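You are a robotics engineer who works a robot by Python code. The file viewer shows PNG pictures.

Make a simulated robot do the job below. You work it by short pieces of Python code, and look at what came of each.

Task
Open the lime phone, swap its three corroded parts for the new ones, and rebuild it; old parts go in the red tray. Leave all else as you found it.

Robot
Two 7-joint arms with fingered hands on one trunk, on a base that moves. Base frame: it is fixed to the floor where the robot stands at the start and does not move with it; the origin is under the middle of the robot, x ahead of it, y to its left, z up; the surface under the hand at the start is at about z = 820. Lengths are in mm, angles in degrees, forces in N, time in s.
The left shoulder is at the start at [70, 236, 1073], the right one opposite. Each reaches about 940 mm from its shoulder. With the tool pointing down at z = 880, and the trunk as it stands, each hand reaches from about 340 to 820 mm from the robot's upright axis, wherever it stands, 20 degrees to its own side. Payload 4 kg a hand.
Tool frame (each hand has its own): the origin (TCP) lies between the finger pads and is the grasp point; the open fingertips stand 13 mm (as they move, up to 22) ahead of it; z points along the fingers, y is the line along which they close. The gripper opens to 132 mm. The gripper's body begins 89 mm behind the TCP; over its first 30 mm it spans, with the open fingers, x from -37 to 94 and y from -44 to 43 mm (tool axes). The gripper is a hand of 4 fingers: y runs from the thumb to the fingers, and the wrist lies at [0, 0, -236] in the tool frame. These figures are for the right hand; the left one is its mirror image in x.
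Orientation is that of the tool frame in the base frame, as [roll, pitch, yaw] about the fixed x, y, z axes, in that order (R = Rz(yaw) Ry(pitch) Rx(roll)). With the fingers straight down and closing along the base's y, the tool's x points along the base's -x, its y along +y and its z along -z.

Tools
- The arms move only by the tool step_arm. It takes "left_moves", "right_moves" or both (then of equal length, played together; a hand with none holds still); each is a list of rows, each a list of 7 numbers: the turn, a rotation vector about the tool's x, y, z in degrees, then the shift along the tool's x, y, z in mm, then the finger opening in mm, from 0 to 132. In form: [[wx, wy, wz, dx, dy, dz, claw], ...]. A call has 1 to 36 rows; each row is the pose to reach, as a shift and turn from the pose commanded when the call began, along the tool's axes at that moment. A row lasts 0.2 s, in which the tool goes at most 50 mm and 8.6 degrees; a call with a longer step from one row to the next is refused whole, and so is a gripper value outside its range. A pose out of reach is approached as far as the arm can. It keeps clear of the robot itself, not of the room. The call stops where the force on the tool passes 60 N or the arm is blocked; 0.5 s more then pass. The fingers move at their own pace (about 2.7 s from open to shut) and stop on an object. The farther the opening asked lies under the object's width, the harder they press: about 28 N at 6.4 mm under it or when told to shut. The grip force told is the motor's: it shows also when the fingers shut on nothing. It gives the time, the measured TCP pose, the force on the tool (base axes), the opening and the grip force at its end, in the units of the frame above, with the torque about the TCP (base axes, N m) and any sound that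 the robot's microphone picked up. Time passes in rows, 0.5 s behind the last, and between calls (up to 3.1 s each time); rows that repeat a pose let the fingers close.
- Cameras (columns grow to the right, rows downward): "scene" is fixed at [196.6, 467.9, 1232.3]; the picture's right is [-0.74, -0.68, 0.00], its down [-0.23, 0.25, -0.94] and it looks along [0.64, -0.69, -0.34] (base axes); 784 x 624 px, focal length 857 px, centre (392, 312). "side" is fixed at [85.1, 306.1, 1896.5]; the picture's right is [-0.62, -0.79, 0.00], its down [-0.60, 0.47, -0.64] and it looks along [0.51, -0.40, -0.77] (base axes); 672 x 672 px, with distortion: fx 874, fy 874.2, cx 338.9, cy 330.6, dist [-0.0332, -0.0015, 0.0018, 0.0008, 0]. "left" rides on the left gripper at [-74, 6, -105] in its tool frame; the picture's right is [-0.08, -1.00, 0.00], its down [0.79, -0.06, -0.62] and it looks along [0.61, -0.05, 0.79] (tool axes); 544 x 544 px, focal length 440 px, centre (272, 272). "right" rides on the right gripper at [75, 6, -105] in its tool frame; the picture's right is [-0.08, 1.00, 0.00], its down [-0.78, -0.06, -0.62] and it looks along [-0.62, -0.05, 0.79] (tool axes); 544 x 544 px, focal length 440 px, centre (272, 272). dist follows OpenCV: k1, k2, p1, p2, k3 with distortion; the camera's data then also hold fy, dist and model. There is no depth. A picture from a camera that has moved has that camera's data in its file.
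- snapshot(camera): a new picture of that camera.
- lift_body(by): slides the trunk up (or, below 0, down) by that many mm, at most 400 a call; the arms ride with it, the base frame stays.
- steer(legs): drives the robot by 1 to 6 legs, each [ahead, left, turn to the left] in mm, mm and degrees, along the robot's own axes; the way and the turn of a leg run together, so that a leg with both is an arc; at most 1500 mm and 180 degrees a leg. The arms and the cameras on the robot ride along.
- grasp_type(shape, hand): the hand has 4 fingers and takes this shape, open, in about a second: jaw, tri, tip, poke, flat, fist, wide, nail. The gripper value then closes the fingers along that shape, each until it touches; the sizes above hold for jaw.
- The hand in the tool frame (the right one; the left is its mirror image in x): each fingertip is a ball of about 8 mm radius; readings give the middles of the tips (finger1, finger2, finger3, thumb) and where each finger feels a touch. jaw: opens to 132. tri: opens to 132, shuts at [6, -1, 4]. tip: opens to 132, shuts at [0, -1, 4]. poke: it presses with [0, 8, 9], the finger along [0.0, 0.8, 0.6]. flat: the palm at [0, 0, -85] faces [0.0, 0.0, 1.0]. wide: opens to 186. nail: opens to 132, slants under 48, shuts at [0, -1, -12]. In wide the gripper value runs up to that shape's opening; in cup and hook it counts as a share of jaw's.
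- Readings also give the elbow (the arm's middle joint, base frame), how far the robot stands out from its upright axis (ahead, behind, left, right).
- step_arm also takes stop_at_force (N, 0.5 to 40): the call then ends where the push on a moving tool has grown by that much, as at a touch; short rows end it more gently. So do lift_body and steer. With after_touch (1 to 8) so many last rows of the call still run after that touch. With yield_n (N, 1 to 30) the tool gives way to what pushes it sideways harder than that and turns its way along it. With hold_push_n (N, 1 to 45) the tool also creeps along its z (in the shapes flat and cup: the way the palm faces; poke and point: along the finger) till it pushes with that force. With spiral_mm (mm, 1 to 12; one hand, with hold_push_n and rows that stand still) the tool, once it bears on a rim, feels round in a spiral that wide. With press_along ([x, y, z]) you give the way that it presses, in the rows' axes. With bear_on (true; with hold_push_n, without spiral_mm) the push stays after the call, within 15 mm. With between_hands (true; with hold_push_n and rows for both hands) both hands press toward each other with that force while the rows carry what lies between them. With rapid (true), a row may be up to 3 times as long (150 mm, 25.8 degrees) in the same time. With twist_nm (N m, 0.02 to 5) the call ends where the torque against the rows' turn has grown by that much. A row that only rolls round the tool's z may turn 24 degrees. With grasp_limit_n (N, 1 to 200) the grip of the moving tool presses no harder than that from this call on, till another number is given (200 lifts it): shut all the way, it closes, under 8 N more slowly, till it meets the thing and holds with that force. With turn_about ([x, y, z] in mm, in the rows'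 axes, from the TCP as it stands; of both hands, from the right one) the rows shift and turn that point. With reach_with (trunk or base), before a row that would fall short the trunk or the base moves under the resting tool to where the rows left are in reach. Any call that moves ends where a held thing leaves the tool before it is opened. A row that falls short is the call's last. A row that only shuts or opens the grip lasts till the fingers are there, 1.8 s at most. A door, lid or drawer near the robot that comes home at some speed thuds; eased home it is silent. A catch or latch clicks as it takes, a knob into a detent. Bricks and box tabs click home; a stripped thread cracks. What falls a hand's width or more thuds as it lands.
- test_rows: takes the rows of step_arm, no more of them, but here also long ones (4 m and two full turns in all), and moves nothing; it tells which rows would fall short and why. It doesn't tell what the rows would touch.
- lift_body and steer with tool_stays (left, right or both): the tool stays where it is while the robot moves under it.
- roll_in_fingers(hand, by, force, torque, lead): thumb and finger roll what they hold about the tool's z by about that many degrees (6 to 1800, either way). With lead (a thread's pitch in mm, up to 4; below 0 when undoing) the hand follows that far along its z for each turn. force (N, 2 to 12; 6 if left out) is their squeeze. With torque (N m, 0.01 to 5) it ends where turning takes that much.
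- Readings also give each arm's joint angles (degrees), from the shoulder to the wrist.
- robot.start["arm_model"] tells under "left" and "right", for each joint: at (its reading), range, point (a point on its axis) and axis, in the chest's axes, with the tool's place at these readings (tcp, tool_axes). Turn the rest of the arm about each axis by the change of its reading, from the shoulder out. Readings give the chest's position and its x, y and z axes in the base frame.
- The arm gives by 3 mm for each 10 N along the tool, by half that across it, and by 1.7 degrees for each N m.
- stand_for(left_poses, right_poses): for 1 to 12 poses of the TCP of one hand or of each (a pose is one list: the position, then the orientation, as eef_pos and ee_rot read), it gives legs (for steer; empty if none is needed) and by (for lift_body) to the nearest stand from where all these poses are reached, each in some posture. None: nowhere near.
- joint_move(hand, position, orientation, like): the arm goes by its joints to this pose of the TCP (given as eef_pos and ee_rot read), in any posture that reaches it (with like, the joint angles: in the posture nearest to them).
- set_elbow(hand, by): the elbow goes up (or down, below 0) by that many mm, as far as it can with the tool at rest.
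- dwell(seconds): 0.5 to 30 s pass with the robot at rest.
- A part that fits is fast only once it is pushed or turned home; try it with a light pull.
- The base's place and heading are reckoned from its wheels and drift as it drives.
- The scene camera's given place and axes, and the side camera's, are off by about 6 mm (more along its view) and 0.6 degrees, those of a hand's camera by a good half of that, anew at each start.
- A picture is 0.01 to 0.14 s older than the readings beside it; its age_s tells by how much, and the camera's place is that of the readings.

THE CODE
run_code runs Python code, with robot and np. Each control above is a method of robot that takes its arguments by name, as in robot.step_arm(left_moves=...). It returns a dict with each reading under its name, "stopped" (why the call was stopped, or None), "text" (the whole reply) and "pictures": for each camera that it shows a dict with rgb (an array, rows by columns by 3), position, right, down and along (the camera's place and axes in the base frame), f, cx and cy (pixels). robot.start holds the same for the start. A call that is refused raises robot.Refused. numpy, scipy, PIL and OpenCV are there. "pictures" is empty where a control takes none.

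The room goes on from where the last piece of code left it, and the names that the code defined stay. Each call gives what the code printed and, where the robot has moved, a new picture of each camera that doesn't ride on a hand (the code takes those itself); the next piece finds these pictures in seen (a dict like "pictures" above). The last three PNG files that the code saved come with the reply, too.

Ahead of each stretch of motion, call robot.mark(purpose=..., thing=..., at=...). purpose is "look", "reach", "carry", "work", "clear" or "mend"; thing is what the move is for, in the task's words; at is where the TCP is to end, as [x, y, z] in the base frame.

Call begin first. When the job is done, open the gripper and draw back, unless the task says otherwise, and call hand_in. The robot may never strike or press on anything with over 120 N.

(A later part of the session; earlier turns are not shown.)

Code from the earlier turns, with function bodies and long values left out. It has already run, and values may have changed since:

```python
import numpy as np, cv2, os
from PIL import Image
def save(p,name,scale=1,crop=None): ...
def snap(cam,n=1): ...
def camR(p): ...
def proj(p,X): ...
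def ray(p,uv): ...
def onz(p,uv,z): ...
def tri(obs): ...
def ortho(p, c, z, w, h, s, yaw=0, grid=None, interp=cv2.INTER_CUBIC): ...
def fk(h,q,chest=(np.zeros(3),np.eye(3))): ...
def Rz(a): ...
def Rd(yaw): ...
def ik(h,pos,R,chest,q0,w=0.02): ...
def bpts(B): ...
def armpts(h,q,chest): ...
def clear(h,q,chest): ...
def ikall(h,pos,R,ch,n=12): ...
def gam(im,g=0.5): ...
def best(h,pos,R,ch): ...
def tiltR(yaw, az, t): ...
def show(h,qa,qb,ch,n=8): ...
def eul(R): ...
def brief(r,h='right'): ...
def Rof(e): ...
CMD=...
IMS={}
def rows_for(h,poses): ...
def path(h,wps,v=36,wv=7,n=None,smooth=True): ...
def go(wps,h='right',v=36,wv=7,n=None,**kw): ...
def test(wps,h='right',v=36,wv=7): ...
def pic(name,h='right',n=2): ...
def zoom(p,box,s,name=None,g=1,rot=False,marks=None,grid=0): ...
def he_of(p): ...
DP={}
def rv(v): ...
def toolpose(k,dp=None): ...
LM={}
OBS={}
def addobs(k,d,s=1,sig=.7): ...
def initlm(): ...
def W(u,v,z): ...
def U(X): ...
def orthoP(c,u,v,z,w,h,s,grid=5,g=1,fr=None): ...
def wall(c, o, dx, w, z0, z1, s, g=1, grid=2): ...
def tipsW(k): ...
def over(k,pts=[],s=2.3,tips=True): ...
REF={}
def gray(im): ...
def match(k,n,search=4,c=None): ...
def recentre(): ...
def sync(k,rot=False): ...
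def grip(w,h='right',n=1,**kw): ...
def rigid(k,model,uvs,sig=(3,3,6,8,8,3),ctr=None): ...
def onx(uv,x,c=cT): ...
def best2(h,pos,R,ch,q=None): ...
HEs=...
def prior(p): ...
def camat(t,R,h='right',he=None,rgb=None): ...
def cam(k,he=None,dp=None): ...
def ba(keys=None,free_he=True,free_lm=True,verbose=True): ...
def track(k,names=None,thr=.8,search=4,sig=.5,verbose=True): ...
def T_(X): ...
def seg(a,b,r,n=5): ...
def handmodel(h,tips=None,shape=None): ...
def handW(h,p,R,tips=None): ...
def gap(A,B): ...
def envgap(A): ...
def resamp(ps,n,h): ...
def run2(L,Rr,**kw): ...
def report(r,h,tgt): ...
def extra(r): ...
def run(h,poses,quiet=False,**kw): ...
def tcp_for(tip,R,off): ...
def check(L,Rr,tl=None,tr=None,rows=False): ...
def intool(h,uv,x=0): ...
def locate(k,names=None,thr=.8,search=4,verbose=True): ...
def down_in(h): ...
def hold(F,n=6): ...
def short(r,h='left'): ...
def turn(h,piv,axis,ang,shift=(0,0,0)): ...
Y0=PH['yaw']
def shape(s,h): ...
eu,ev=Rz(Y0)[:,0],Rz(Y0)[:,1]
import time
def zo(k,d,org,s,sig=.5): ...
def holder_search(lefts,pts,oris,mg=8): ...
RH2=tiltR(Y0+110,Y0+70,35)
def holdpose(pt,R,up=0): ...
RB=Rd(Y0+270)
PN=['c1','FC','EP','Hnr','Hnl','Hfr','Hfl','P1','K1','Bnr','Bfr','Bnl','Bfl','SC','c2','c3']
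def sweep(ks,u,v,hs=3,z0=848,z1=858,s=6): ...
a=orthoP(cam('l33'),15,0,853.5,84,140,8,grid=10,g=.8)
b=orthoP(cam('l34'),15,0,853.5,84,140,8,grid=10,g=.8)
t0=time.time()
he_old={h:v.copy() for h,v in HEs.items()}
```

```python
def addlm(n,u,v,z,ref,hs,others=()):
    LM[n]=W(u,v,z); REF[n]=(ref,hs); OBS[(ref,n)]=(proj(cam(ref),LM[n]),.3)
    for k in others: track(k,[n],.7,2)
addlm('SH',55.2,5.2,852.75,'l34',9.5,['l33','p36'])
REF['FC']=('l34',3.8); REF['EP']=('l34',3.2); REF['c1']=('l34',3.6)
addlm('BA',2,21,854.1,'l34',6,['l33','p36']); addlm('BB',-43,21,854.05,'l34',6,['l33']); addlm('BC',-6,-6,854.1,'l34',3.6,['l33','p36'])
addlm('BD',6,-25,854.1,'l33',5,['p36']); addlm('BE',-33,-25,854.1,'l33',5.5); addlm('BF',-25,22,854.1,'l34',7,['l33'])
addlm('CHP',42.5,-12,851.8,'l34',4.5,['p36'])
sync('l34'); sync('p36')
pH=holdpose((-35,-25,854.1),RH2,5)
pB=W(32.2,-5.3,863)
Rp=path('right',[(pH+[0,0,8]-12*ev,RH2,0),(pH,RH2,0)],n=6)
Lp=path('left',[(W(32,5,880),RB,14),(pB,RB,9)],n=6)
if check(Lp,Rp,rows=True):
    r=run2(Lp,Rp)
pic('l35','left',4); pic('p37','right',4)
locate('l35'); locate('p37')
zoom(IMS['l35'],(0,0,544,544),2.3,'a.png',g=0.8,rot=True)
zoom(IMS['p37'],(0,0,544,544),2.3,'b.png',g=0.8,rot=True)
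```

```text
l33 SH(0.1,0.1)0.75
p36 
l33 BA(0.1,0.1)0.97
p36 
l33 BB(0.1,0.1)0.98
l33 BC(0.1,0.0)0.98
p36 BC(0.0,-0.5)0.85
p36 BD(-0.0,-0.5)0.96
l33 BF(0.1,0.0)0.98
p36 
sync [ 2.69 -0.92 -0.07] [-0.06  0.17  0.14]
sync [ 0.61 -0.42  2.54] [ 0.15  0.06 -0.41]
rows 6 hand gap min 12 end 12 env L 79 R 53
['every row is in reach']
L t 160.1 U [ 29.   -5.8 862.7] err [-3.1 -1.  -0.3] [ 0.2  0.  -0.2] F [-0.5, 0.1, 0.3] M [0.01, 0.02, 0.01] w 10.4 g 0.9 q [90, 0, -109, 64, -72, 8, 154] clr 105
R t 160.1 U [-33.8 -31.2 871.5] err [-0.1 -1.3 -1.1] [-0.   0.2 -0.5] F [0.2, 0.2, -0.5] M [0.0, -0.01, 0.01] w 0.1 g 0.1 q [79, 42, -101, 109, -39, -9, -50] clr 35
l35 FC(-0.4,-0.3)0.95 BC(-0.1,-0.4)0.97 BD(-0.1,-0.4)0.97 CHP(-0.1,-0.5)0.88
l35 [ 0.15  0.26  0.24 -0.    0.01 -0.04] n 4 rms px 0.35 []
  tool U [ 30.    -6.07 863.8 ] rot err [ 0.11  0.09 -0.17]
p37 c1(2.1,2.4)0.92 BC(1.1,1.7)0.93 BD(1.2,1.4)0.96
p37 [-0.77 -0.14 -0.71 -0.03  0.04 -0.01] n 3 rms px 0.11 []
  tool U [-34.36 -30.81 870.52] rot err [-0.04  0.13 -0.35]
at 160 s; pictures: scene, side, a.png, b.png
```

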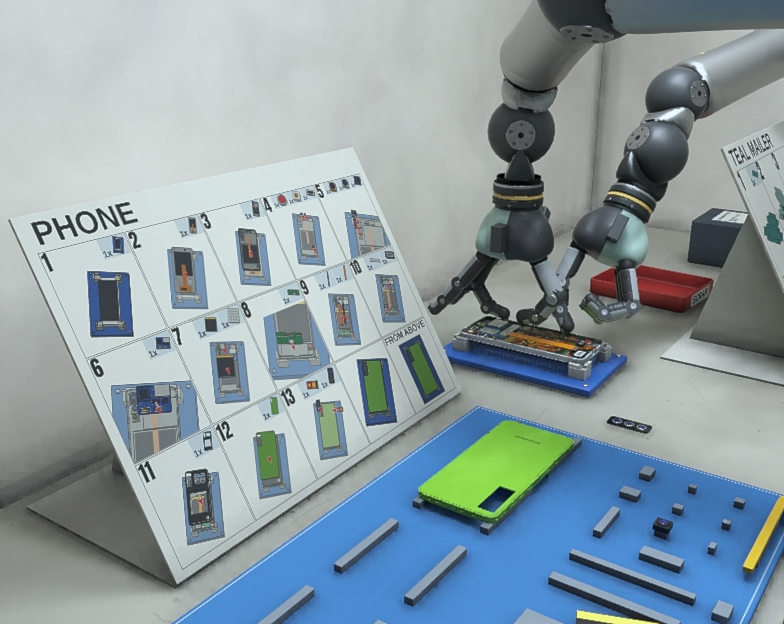

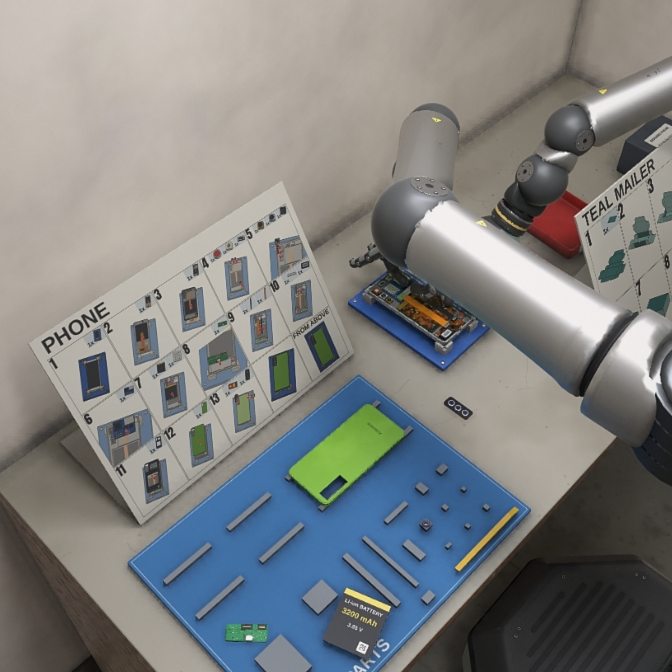

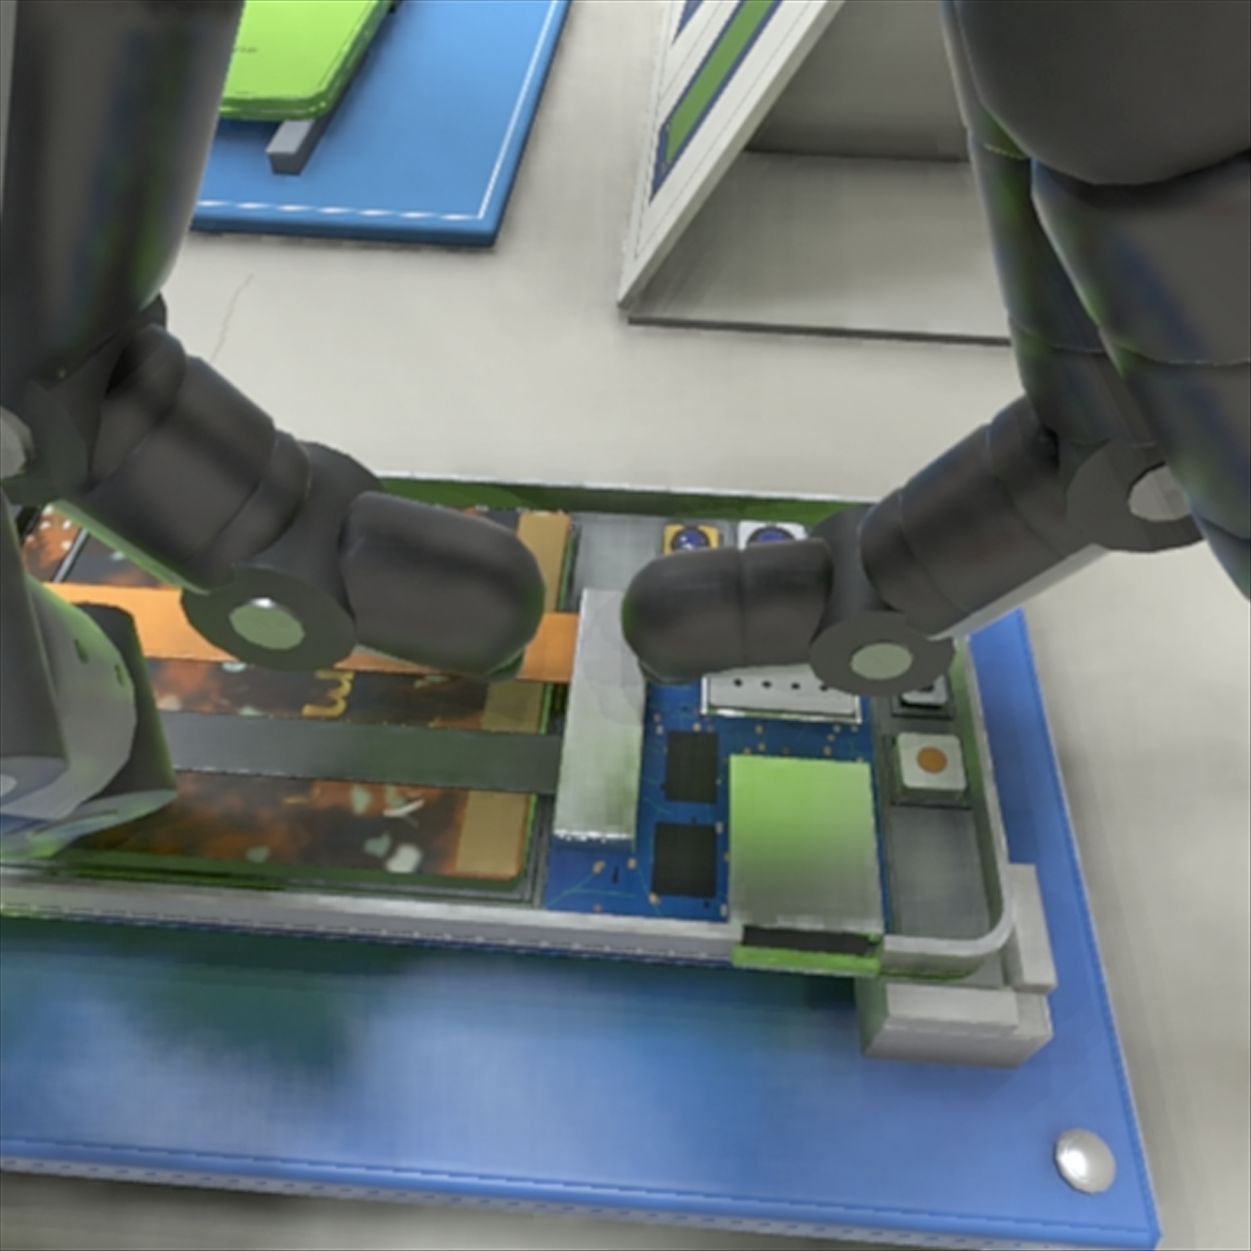

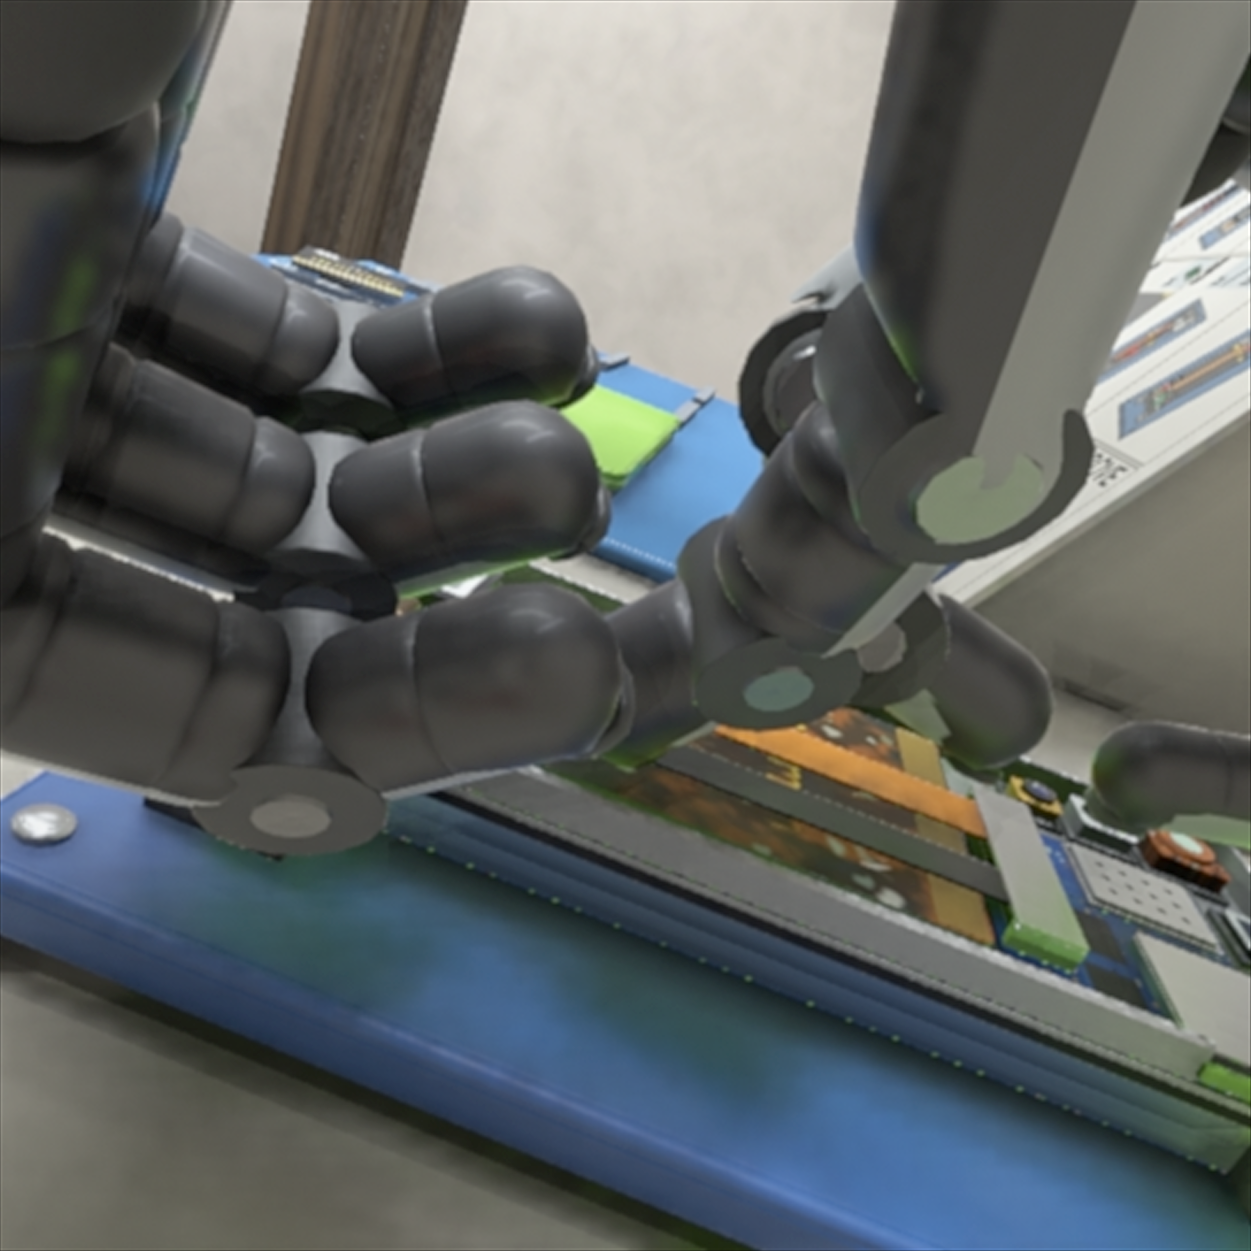

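```python
sync('l35'); sync('p37')
robot.mark(purpose='work',thing='hold the phone down',at=[float(x) for x in holdpose((-35,-25,854.1),RH2,0)])
r=hold(15,7)
c=cam('l35')
for uv in [(523,668),(641,668),(543,600),(622,612)]: print(intool('left',544-np.array(uv)/2.3).round(1))
robot.mark(purpose='reach',thing='metal bracket',at=[float(x) for x in W(32.2,-5.3,851)])
r=go([(W(32.4,-5.3,854.5),RB,9)],'left',n=3)
pic('l36','left',4); pic('p38','right',4)
locate('l36'); locate('p38')
zoom(IMS['l36'],(180,160,400,330),6,'a.png',g=0.8,rot=True)
zoom(IMS['p38'],(0,100,220,270),6,'b.png',g=0.7,rot=True)
```

```text
sync [-2.06 -1.09  0.8 ] [ 0.11  0.09 -0.17]
sync [-0.66 -0.92 -2.07] [-0.04  0.13 -0.35]
R t 161.8 U [-33.1 -30.4 869.9] err [ 1.2  0.6 -0.6] [ 0.6 -0.2 -0.5] F [-0.6, -1.3, 16.2] M [0.01, -0.04, 0.01] w 0.1 g 0.1 q [78, 42, -101, 109, -38, -9, -51] clr 30
   >> left_mean force: [-0.02, 0.14, -0.1]
   >> right_mean force: [0.38, -0.98, 12.89]
   >> right_still pressing with: 15
   >> right_touch: [-, -, -, [6.4, 2.8, 13.8]]
[ 0.  -9.6  0.4]
[ 0.   5.6 -1.3]
[  0.   -6.2 -13.7]
[  0.    3.2 -12.4]
L t 162.9 U [ 31.8  -4.1 853.3] err [-0.8  1.1 -1.2] [ 0.2  0.  -0.2] F [-0.6, -0.1, 0.1] M [0.03, -0.02, 0.0] w 9.2 g 0.0 q [89, 0, -110, 62, -71, 8, 153] clr 101
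   >> right_still pressing with: 15
   >> right_touch: [-, -, -, [6.3, 2.6, 14.5]]
l36 FC(-0.8,-0.0)0.87 BD(-0.7,-0.3)0.92
l36 [ 0.78  0.22  0.1  -0.01  0.03 -0.07] n 2 rms px 0.28 []
  tool U [ 32.73  -4.77 854.44] rot err [ 0.14  0.11 -0.21]
p38 BC(0.5,2.1)0.91 BD(0.7,1.9)0.95
p38 [-0.12 -0.29 -0.8  -0.01  0.02 -0.  ] n 2 rms px 0.08 []
  tool U [-33.36 -30.36 868.91] rot err [ 0.44 -0.16 -0.44]
at 163 s; pictures: scene, side, a.png, b.png
```

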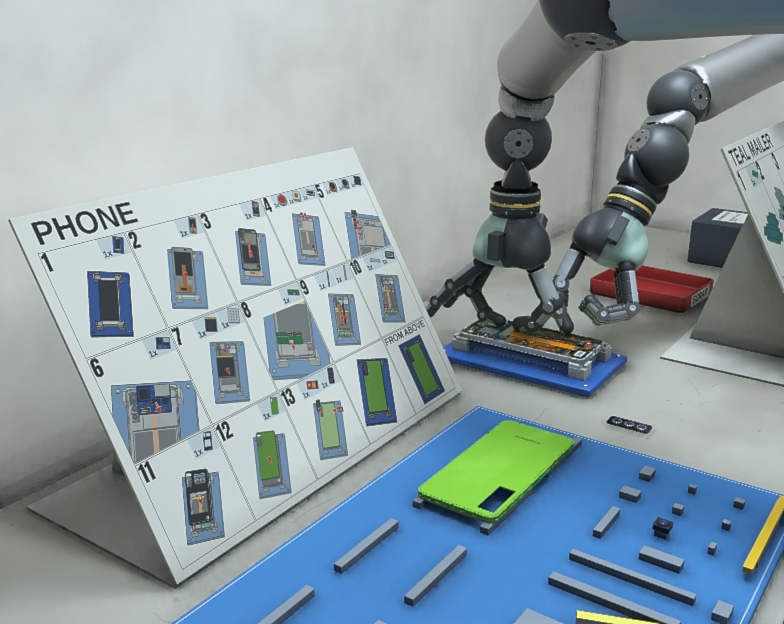

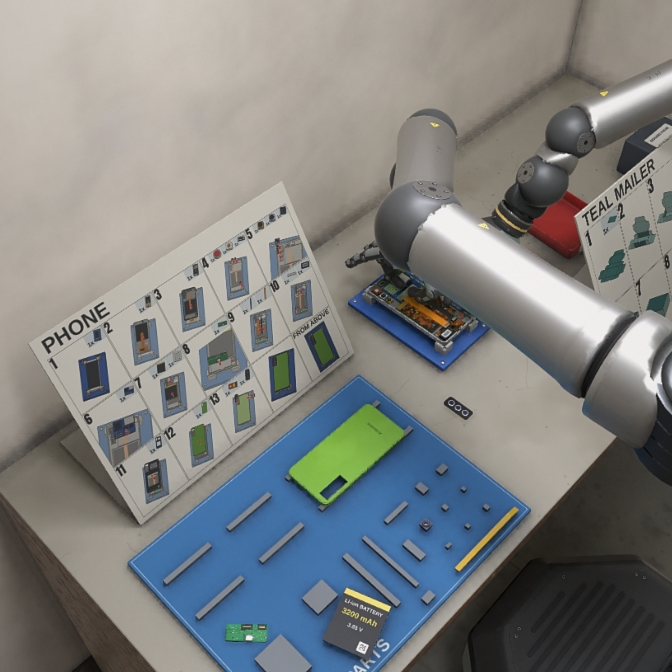

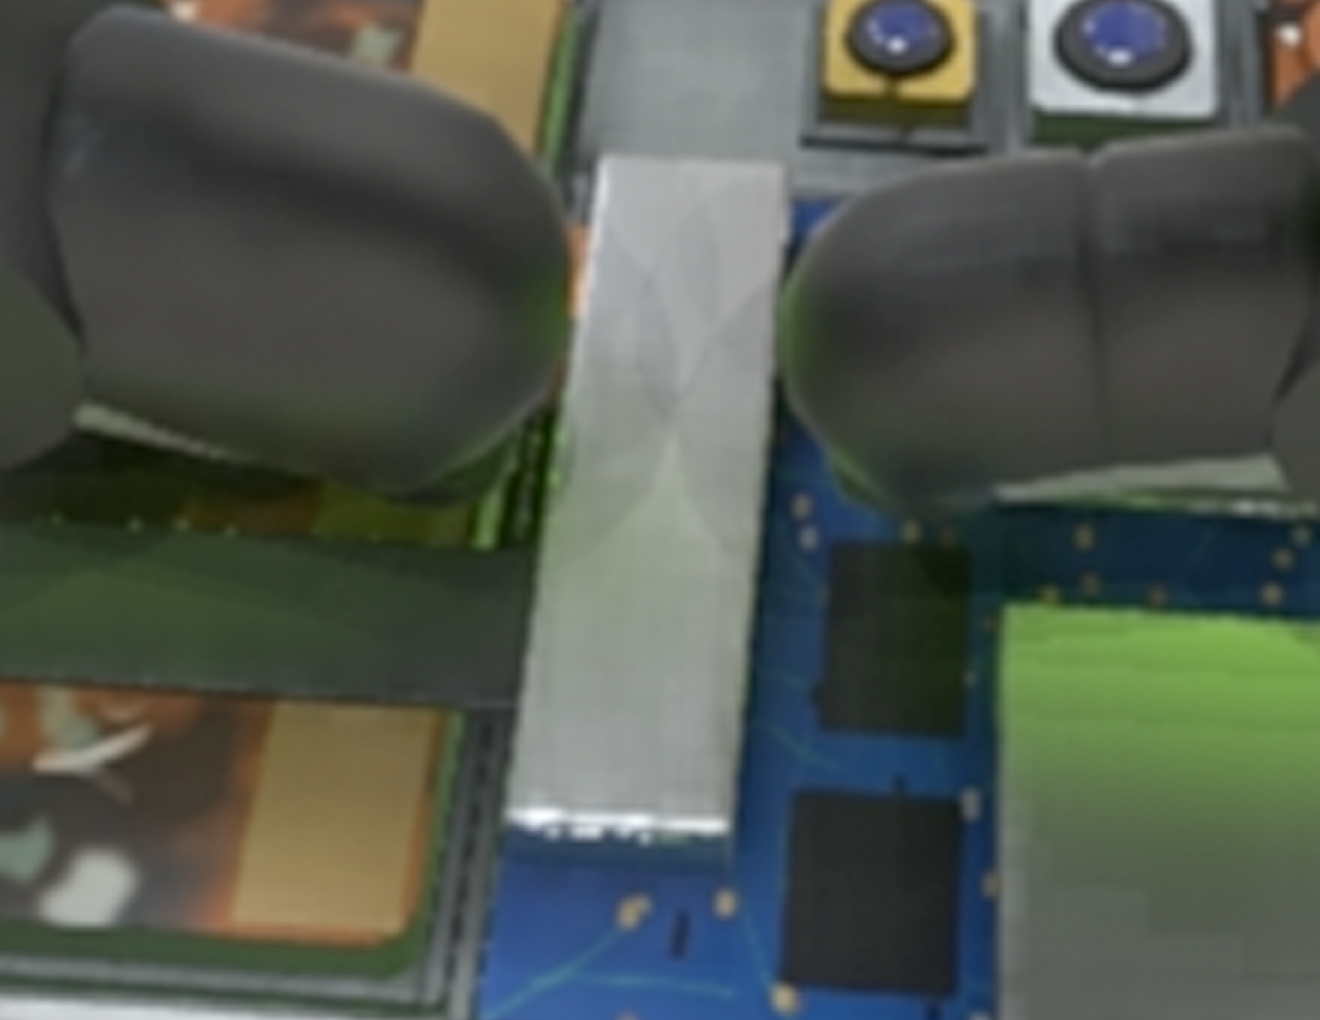

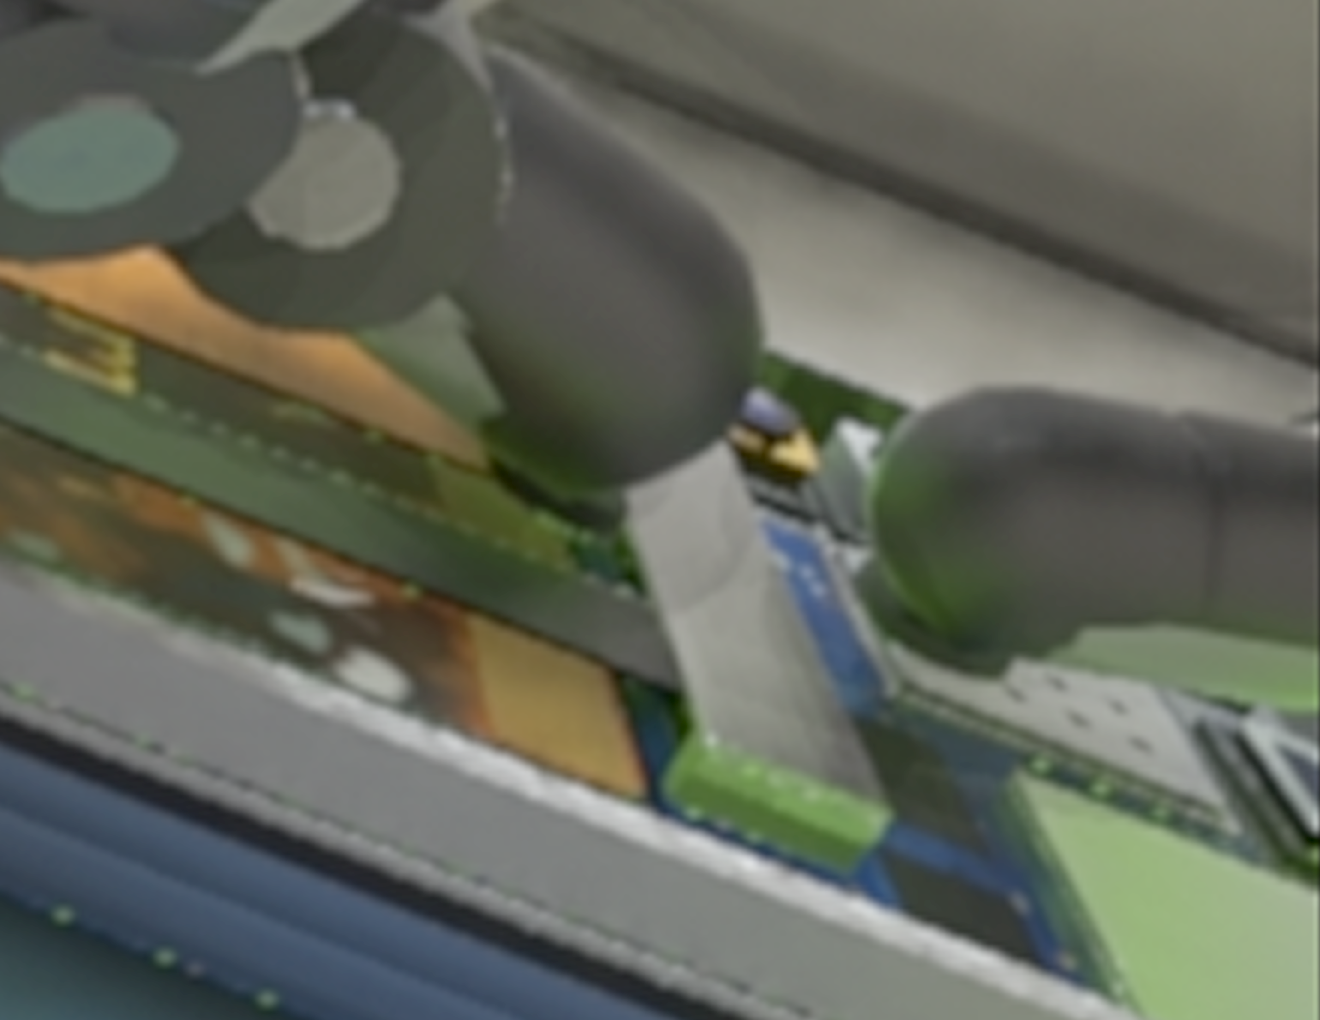

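```python
sync('l36')
p=W(32.0,-5.2,853)
r=run('left',[(p,RB,9)]*5,hold_push_n=3); short(r)
pic('l37','left',4); pic('p39','right',4)
locate('l37')
zoom(IMS['l37'],(180,160,400,330),6,'a.png',g=0.8,rot=True)
zoom(IMS['p39'],(0,100,220,270),6,'b.png',g=0.7,rot=True)
```

```text
sync [ 0.25  0.57 -0.06] [ 0.14  0.11 -0.21]
L t 164.1 U [ 30.9  -5.3 850.2] err [-1.1 -0.3 -2.8] [ 0.2  0.  -0.2] F [-0.8, 0.1, 3.2] M [0.03, 0.04, -0.01] w 9.8 g 0.0 q [89, 0, -110, 62, -71, 8, 153] clr 101
   >> left_mean force: [-0.52, -0.31, 1.95]
   >> left_touch: [-, -, -, [3.1, -10.1, -3.9]]
   >> right_mean force: [0.34, -2.31, 14.92]
   >> right_still pressing with: 15
   >> right_touch: [-, -, -, [6.3, 1.7, 14.5]]
U [ 30.9  -5.3 850.2] F [-0.8, 0.1, 3.2] w 9.8 g 0.0 oF 16.0 ['left_mean force: [-0.52, -0.31, 1.95]', 'left_touch: [-, -, -, [3.1, -10.1, -3.9]]']
l37 c1(-1.7,-1.0)0.95 BD(-1.2,-1.0)0.91 CHP(-1.2,-1.2)0.80
l37 [ 1.18  0.97  0.39 -0.   -0.   -0.06] n 3 rms px 0.63 []
  tool U [ 32.04  -4.7  851.1 ] rot err [ 0.1   0.09 -0.18]
at 164 s; pictures: scene, side, a.png, b.png
```

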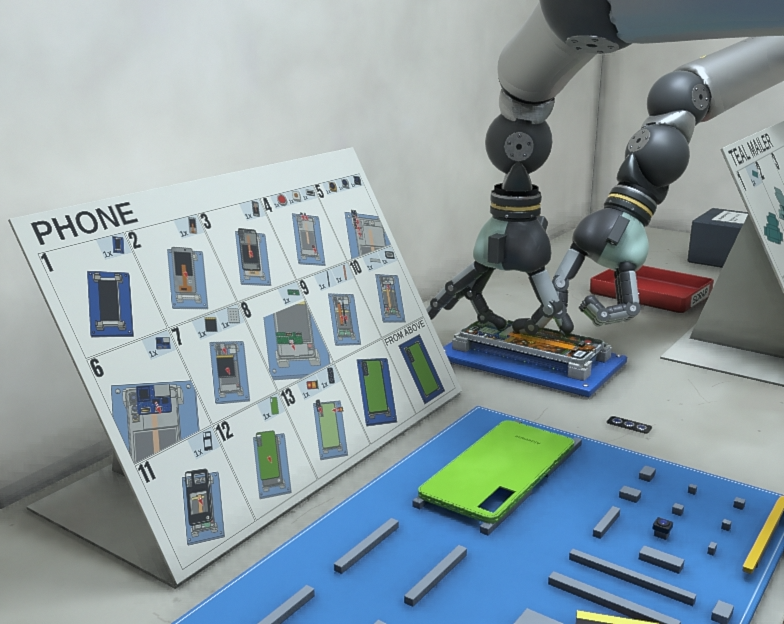

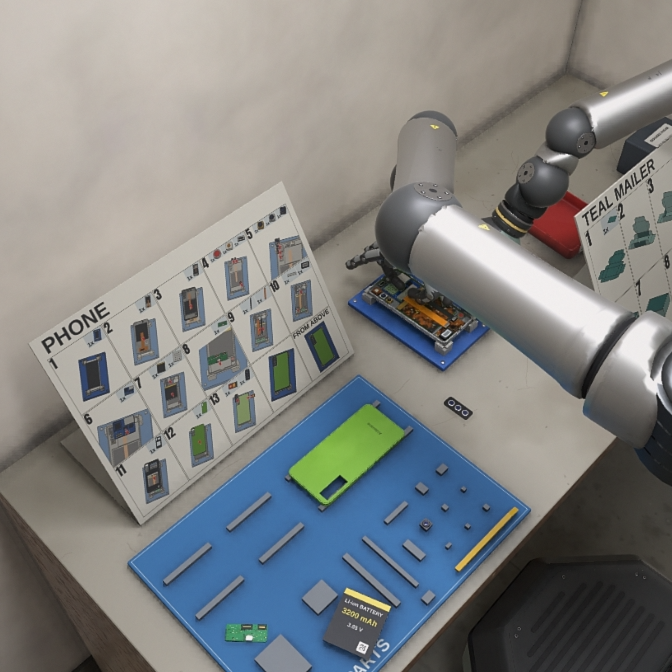

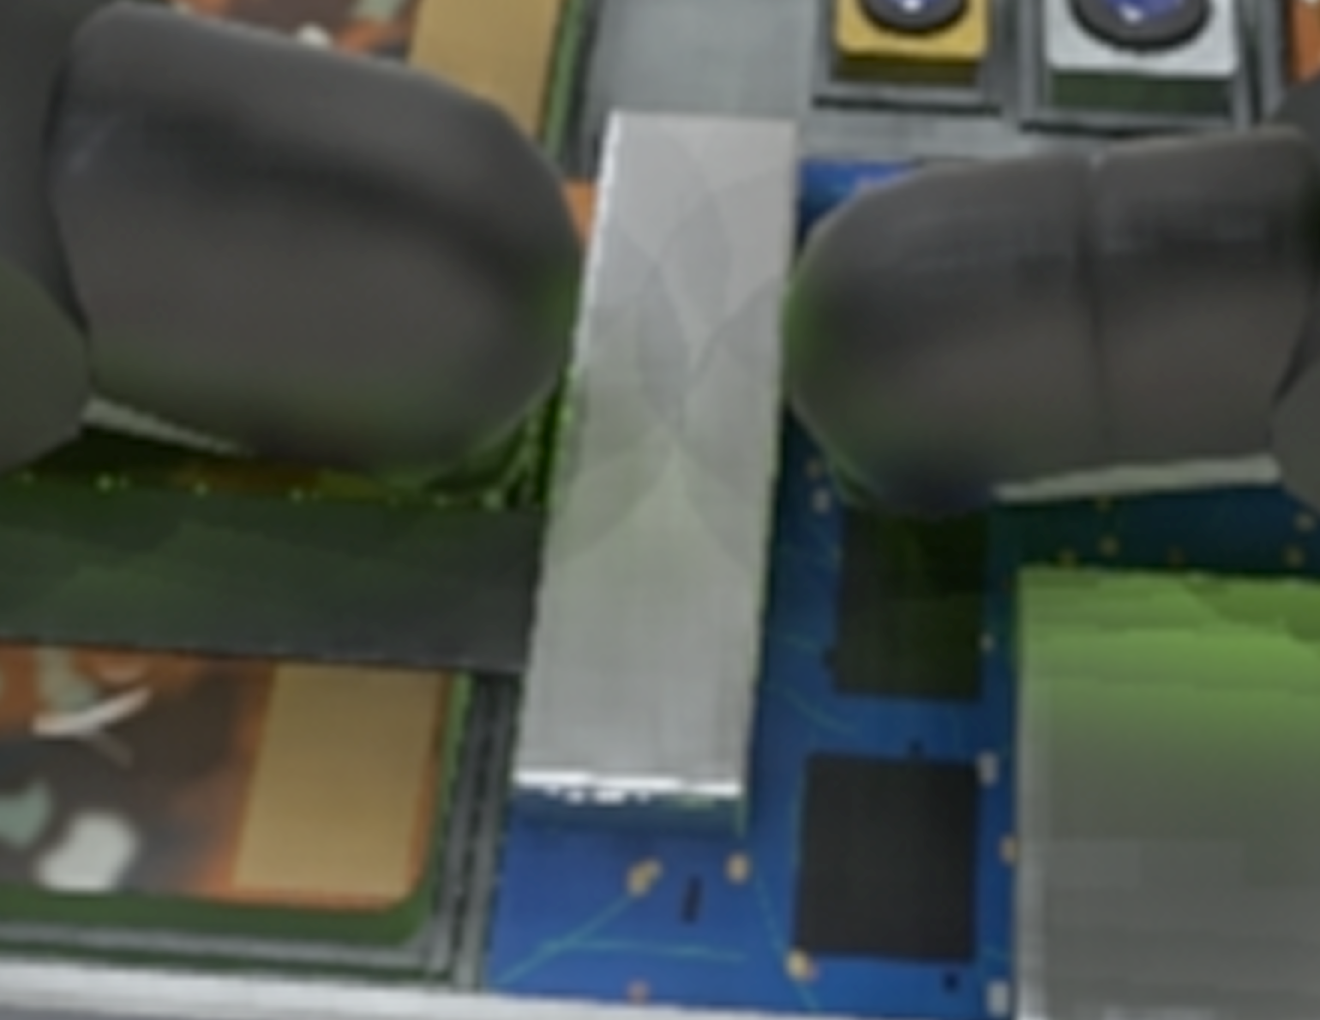

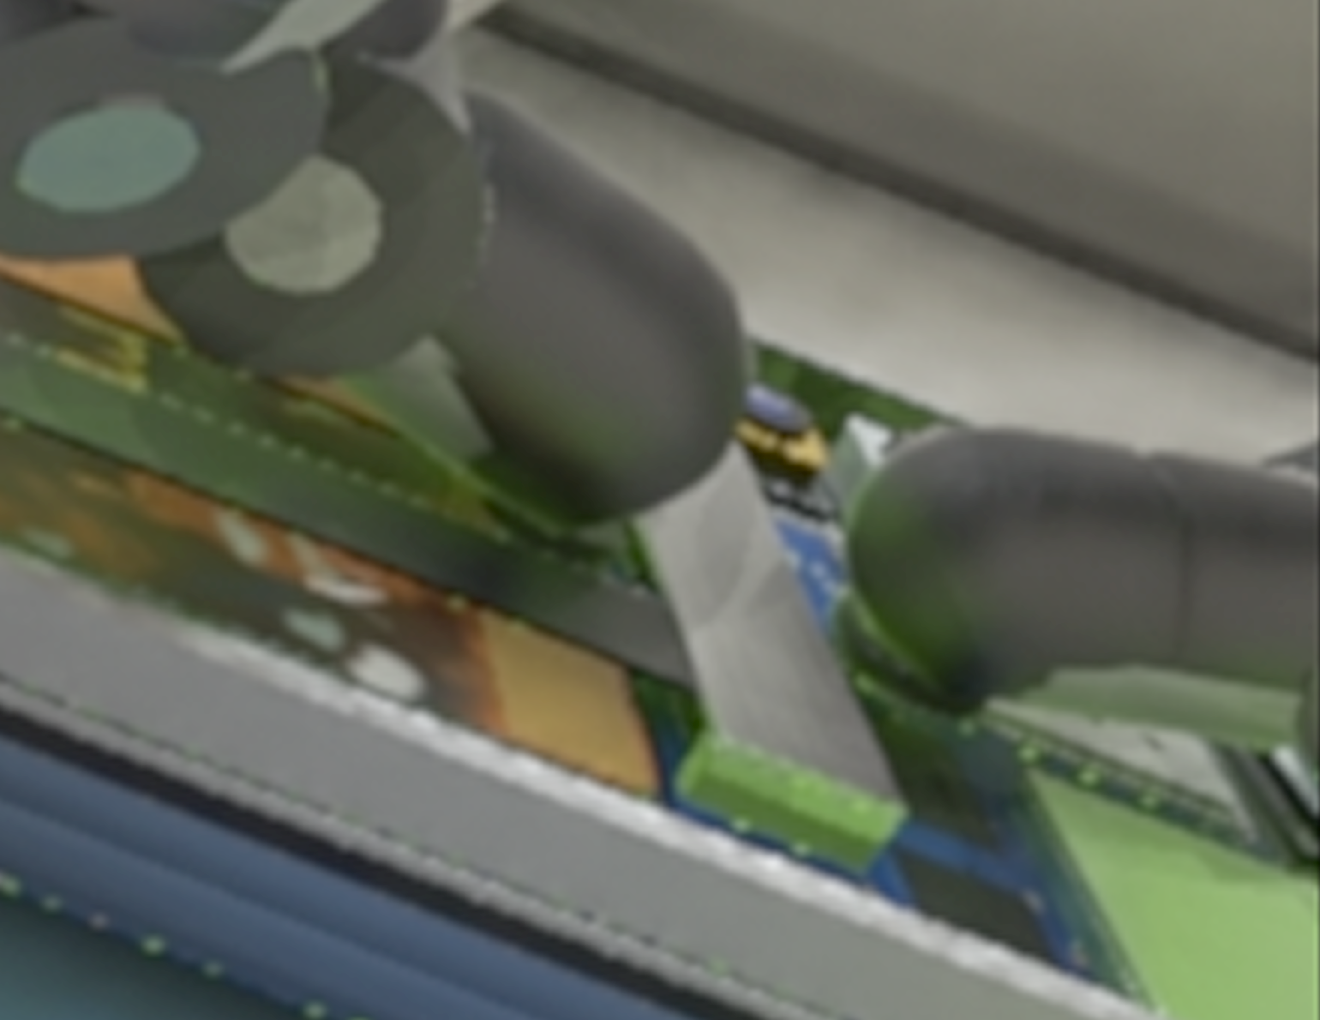

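```python
sync('l37')
robot.mark(purpose='work',thing='pry the metal bracket off',at=[float(x) for x in CMD['left']['p']+[0,0,5]])
p=CMD['left']['p'].copy()
r=run('left',[(p,RB,0)]*3,hold_push_n=2,grasp_limit_n=6); short(r); print(r['left_fingertips'])
pic('l38','left',4); pic('p40','right',4)
locate('l38')
zoom(IMS['l38'],(180,160,400,330),6,'a.png',g=0.8,rot=True)
zoom(IMS['p40'],(0,100,220,270),6,'b.png',g=0.7,rot=True)
```

```text
sync [1.03 0.79 0.9 ] [ 0.1   0.09 -0.18]
L t 165.8 U [ 30.9  -5.5 850.3] err [-1.  -1.  -0.8] [ 0.2  0.  -0.2] F [1.1, 0.6, 2.1] M [0.02, 0.02, 0.02] w 3.7 g 4.8 q [89, 0, -110, 62, -71, 8, 153] clr 101
   >> left_mean force: [0.02, 0.58, 1.78]
   >> left_touch: [-, [0.1, 3.7, -3.6], -, [0.8, -6.1, -4.3]]
   >> right_mean force: [0.11, -2.36, 14.59]
   >> right_still pressing with: 15
   >> right_touch: [-, -, -, [6.5, 3.4, 13.9]]
U [ 30.9  -5.5 850.3] F [1.1, 0.6, 2.1] w 3.7 g 4.8 oF 14.5 ['left_mean force: [0.02, 0.58, 1.78]', 'left_touch: [-, [0.1, 3.7, -3.6], -, [0.8, -6.1, -4.3]]']
[[-22.9, 90.8, -3.7], [0.3, 8.6, -11.1], [23.4, 87.0, -1.3], [-0.4, -11.7, -13.5]]
l38 FC(-1.7,-0.8)0.80 BD(-1.2,-0.9)0.91
l38 [ 1.42  0.7   0.61 -0.02  0.02 -0.05] n 2 rms px 0.26 []
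  tool U [ 32.21  -5.2  851.45] rot err [ 0.08  0.11 -0.17]
at 166 s; pictures: scene, side, a.png, b.png
```

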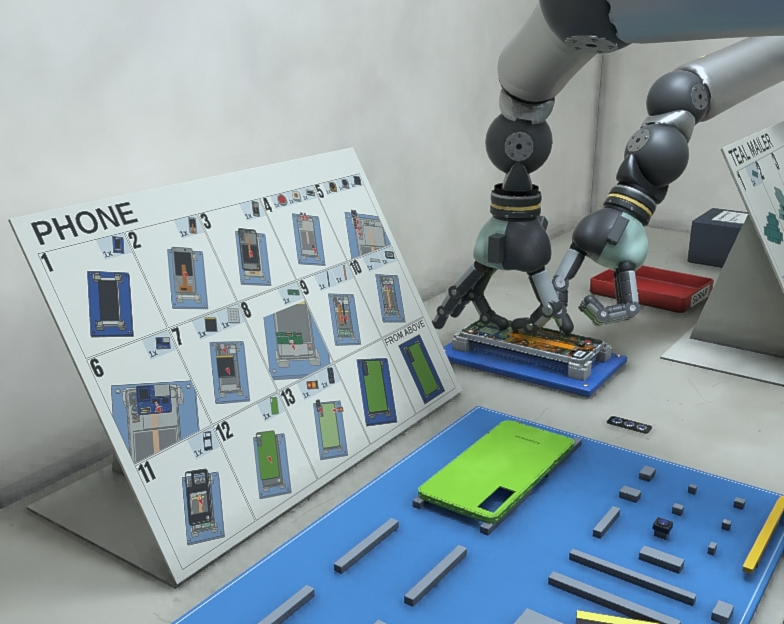

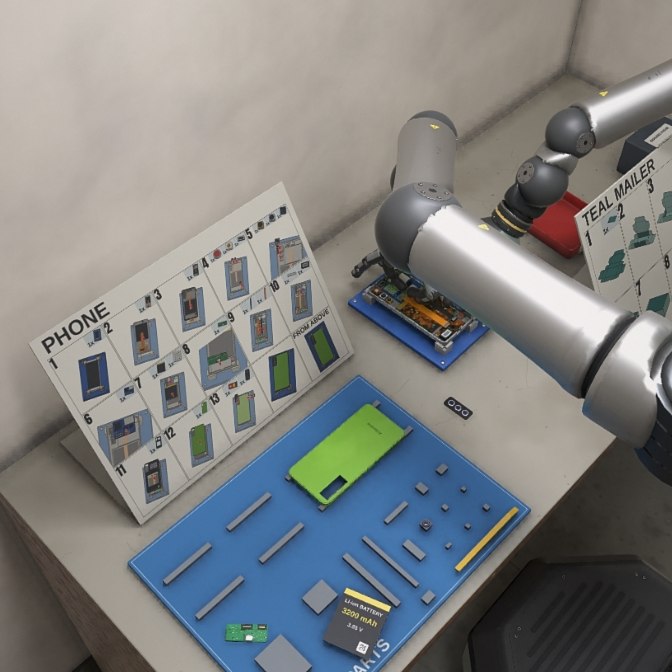

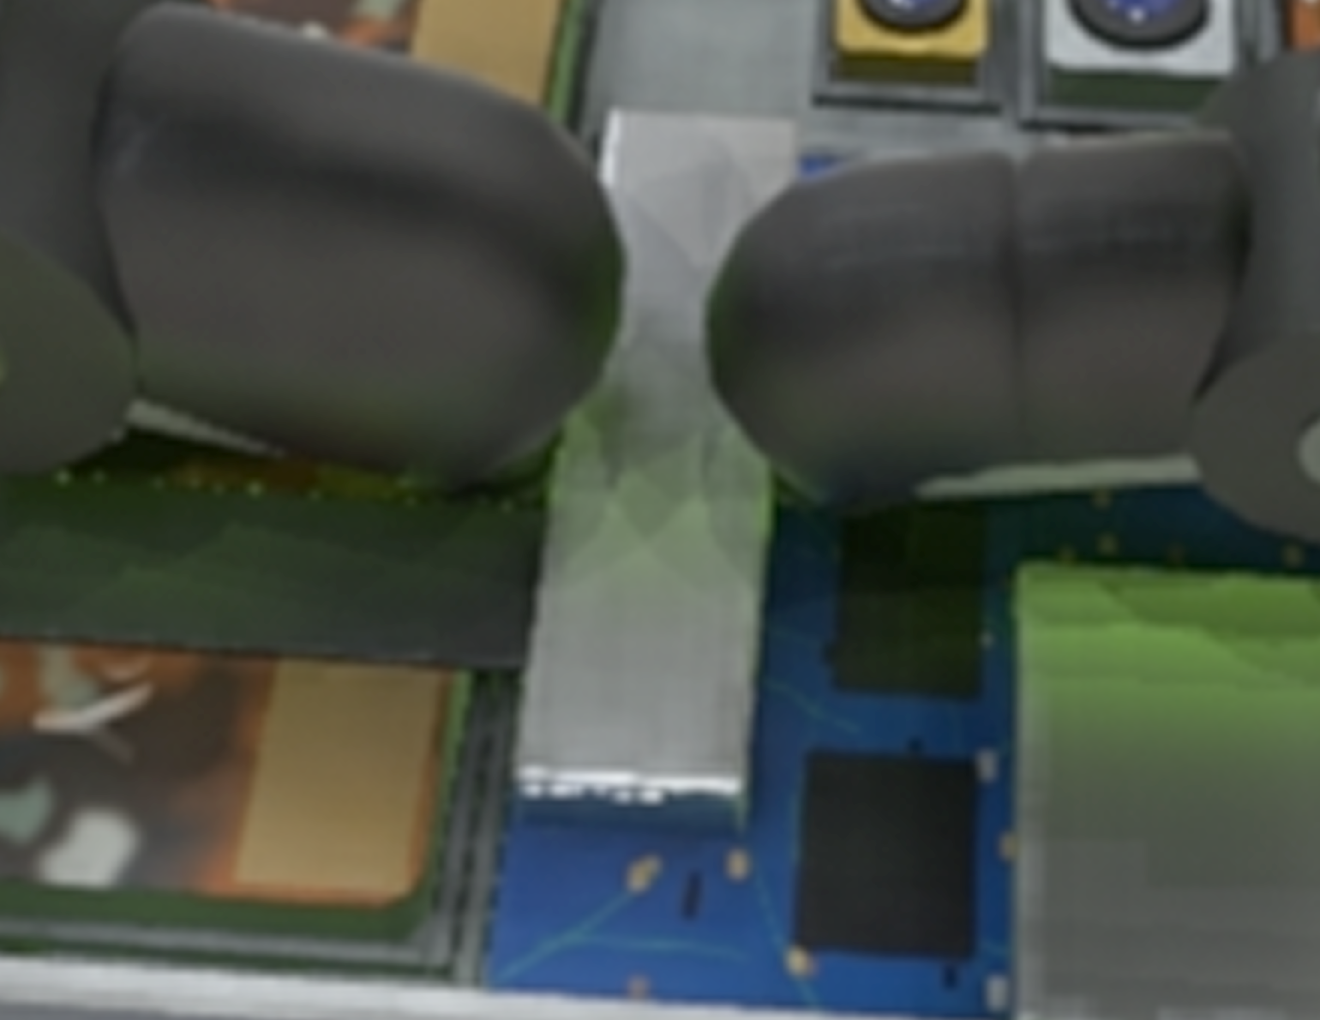

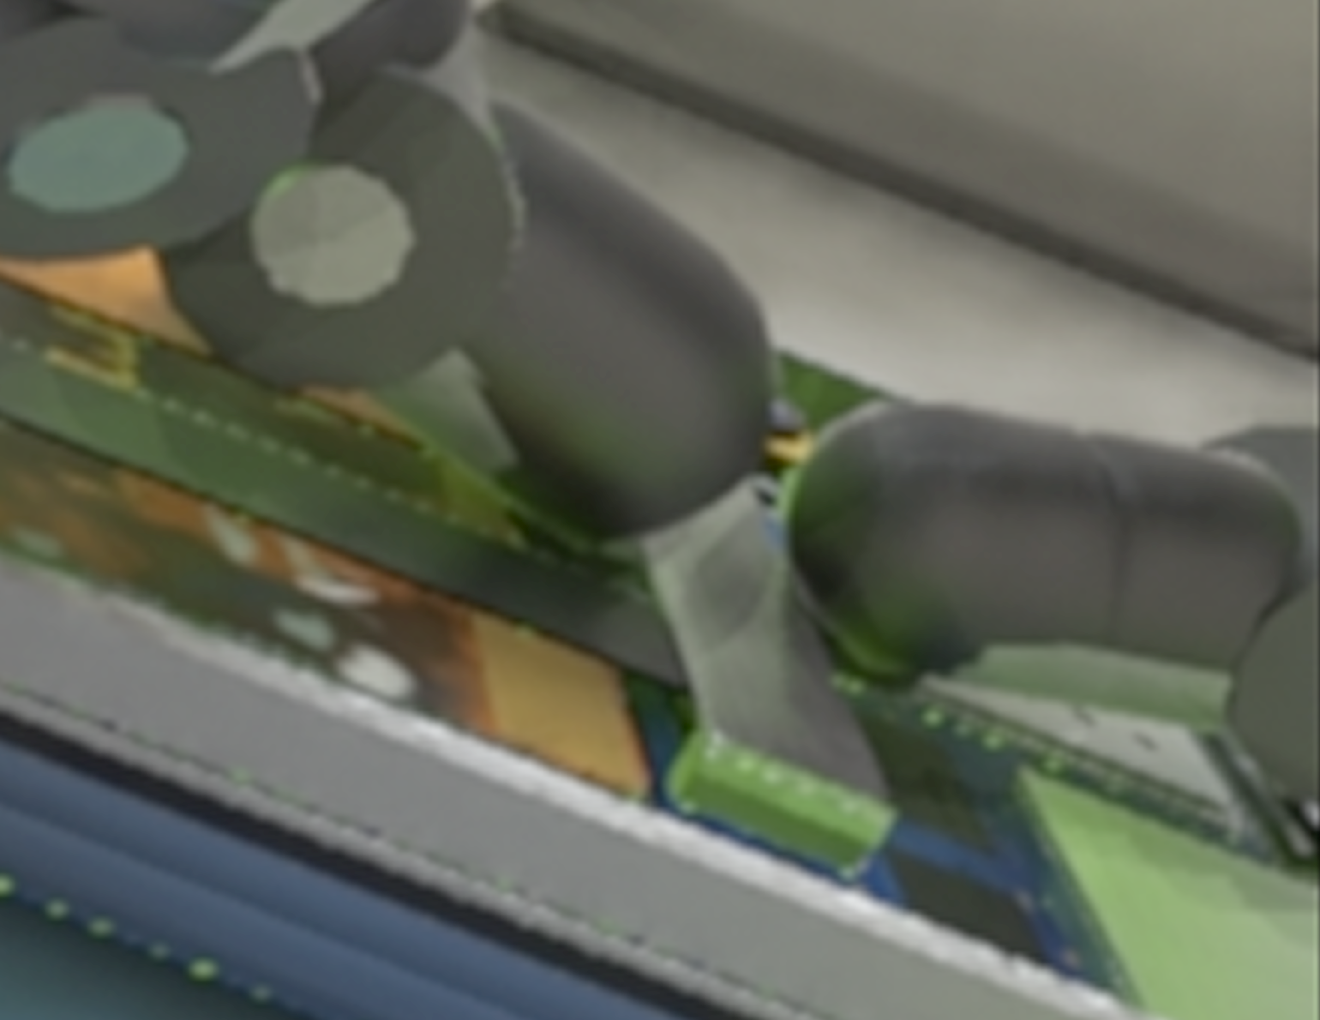

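```python
sync('l38'); p=CMD['left']['p'].copy()
r=run('left',[(p,RB,0)]*2+[(p+[0,0,k],RB,0) for k in (1,2,3,4)],grasp_limit_n=10,stop_at_force=9); short(r); print(r['left_fingertips'])
pic('l39','left',4); pic('p41','right',4)
locate('l39')
zoom(IMS['l39'],(180,160,400,330),6,'a.png',g=0.8,rot=True)
zoom(IMS['p41'],(0,100,220,270),6,'b.png',g=0.7,rot=True)
```

```text
sync [1.28 0.52 1.15] [ 0.08  0.11 -0.17]
L t 168.2 U [ 32.6  -4.3 852.8] err [ 0.2  1.  -2.7] [ 0.2  0.  -0.2] F [-0.6, 1.1, -0.1] M [0.02, 0.03, 0.02] w 0.1 g 7.1 q [89, 0, -109, 63, -72, 8, 153] clr 102
   >> right_still pressing with: 15
   >> right_touch: [-, -, -, [6.1, 2.7, 14.5]]
   >> heard: pop
U [ 32.6  -4.3 852.8] F [-0.6, 1.1, -0.1] w 0.1 g 7.1 oF 15.6 ['heard: pop']
[[-23.5, 95.6, -6.4], [-0.2, 6.3, -11.3], [22.7, 90.5, -3.4], [-0.1, -8.6, -13.8]]
l39 FC(-0.3,-0.2)0.95 BD(-0.2,-0.3)0.92 CHP(0.0,-0.4)0.84
l39 [ 0.15  0.22  0.14  0.    0.01 -0.04] n 3 rms px 0.54 []
  tool U [ 32.03  -4.48 854.69] rot err [ 0.12  0.08 -0.17]
at 168 s; pictures: scene, side, a.png, b.png
```

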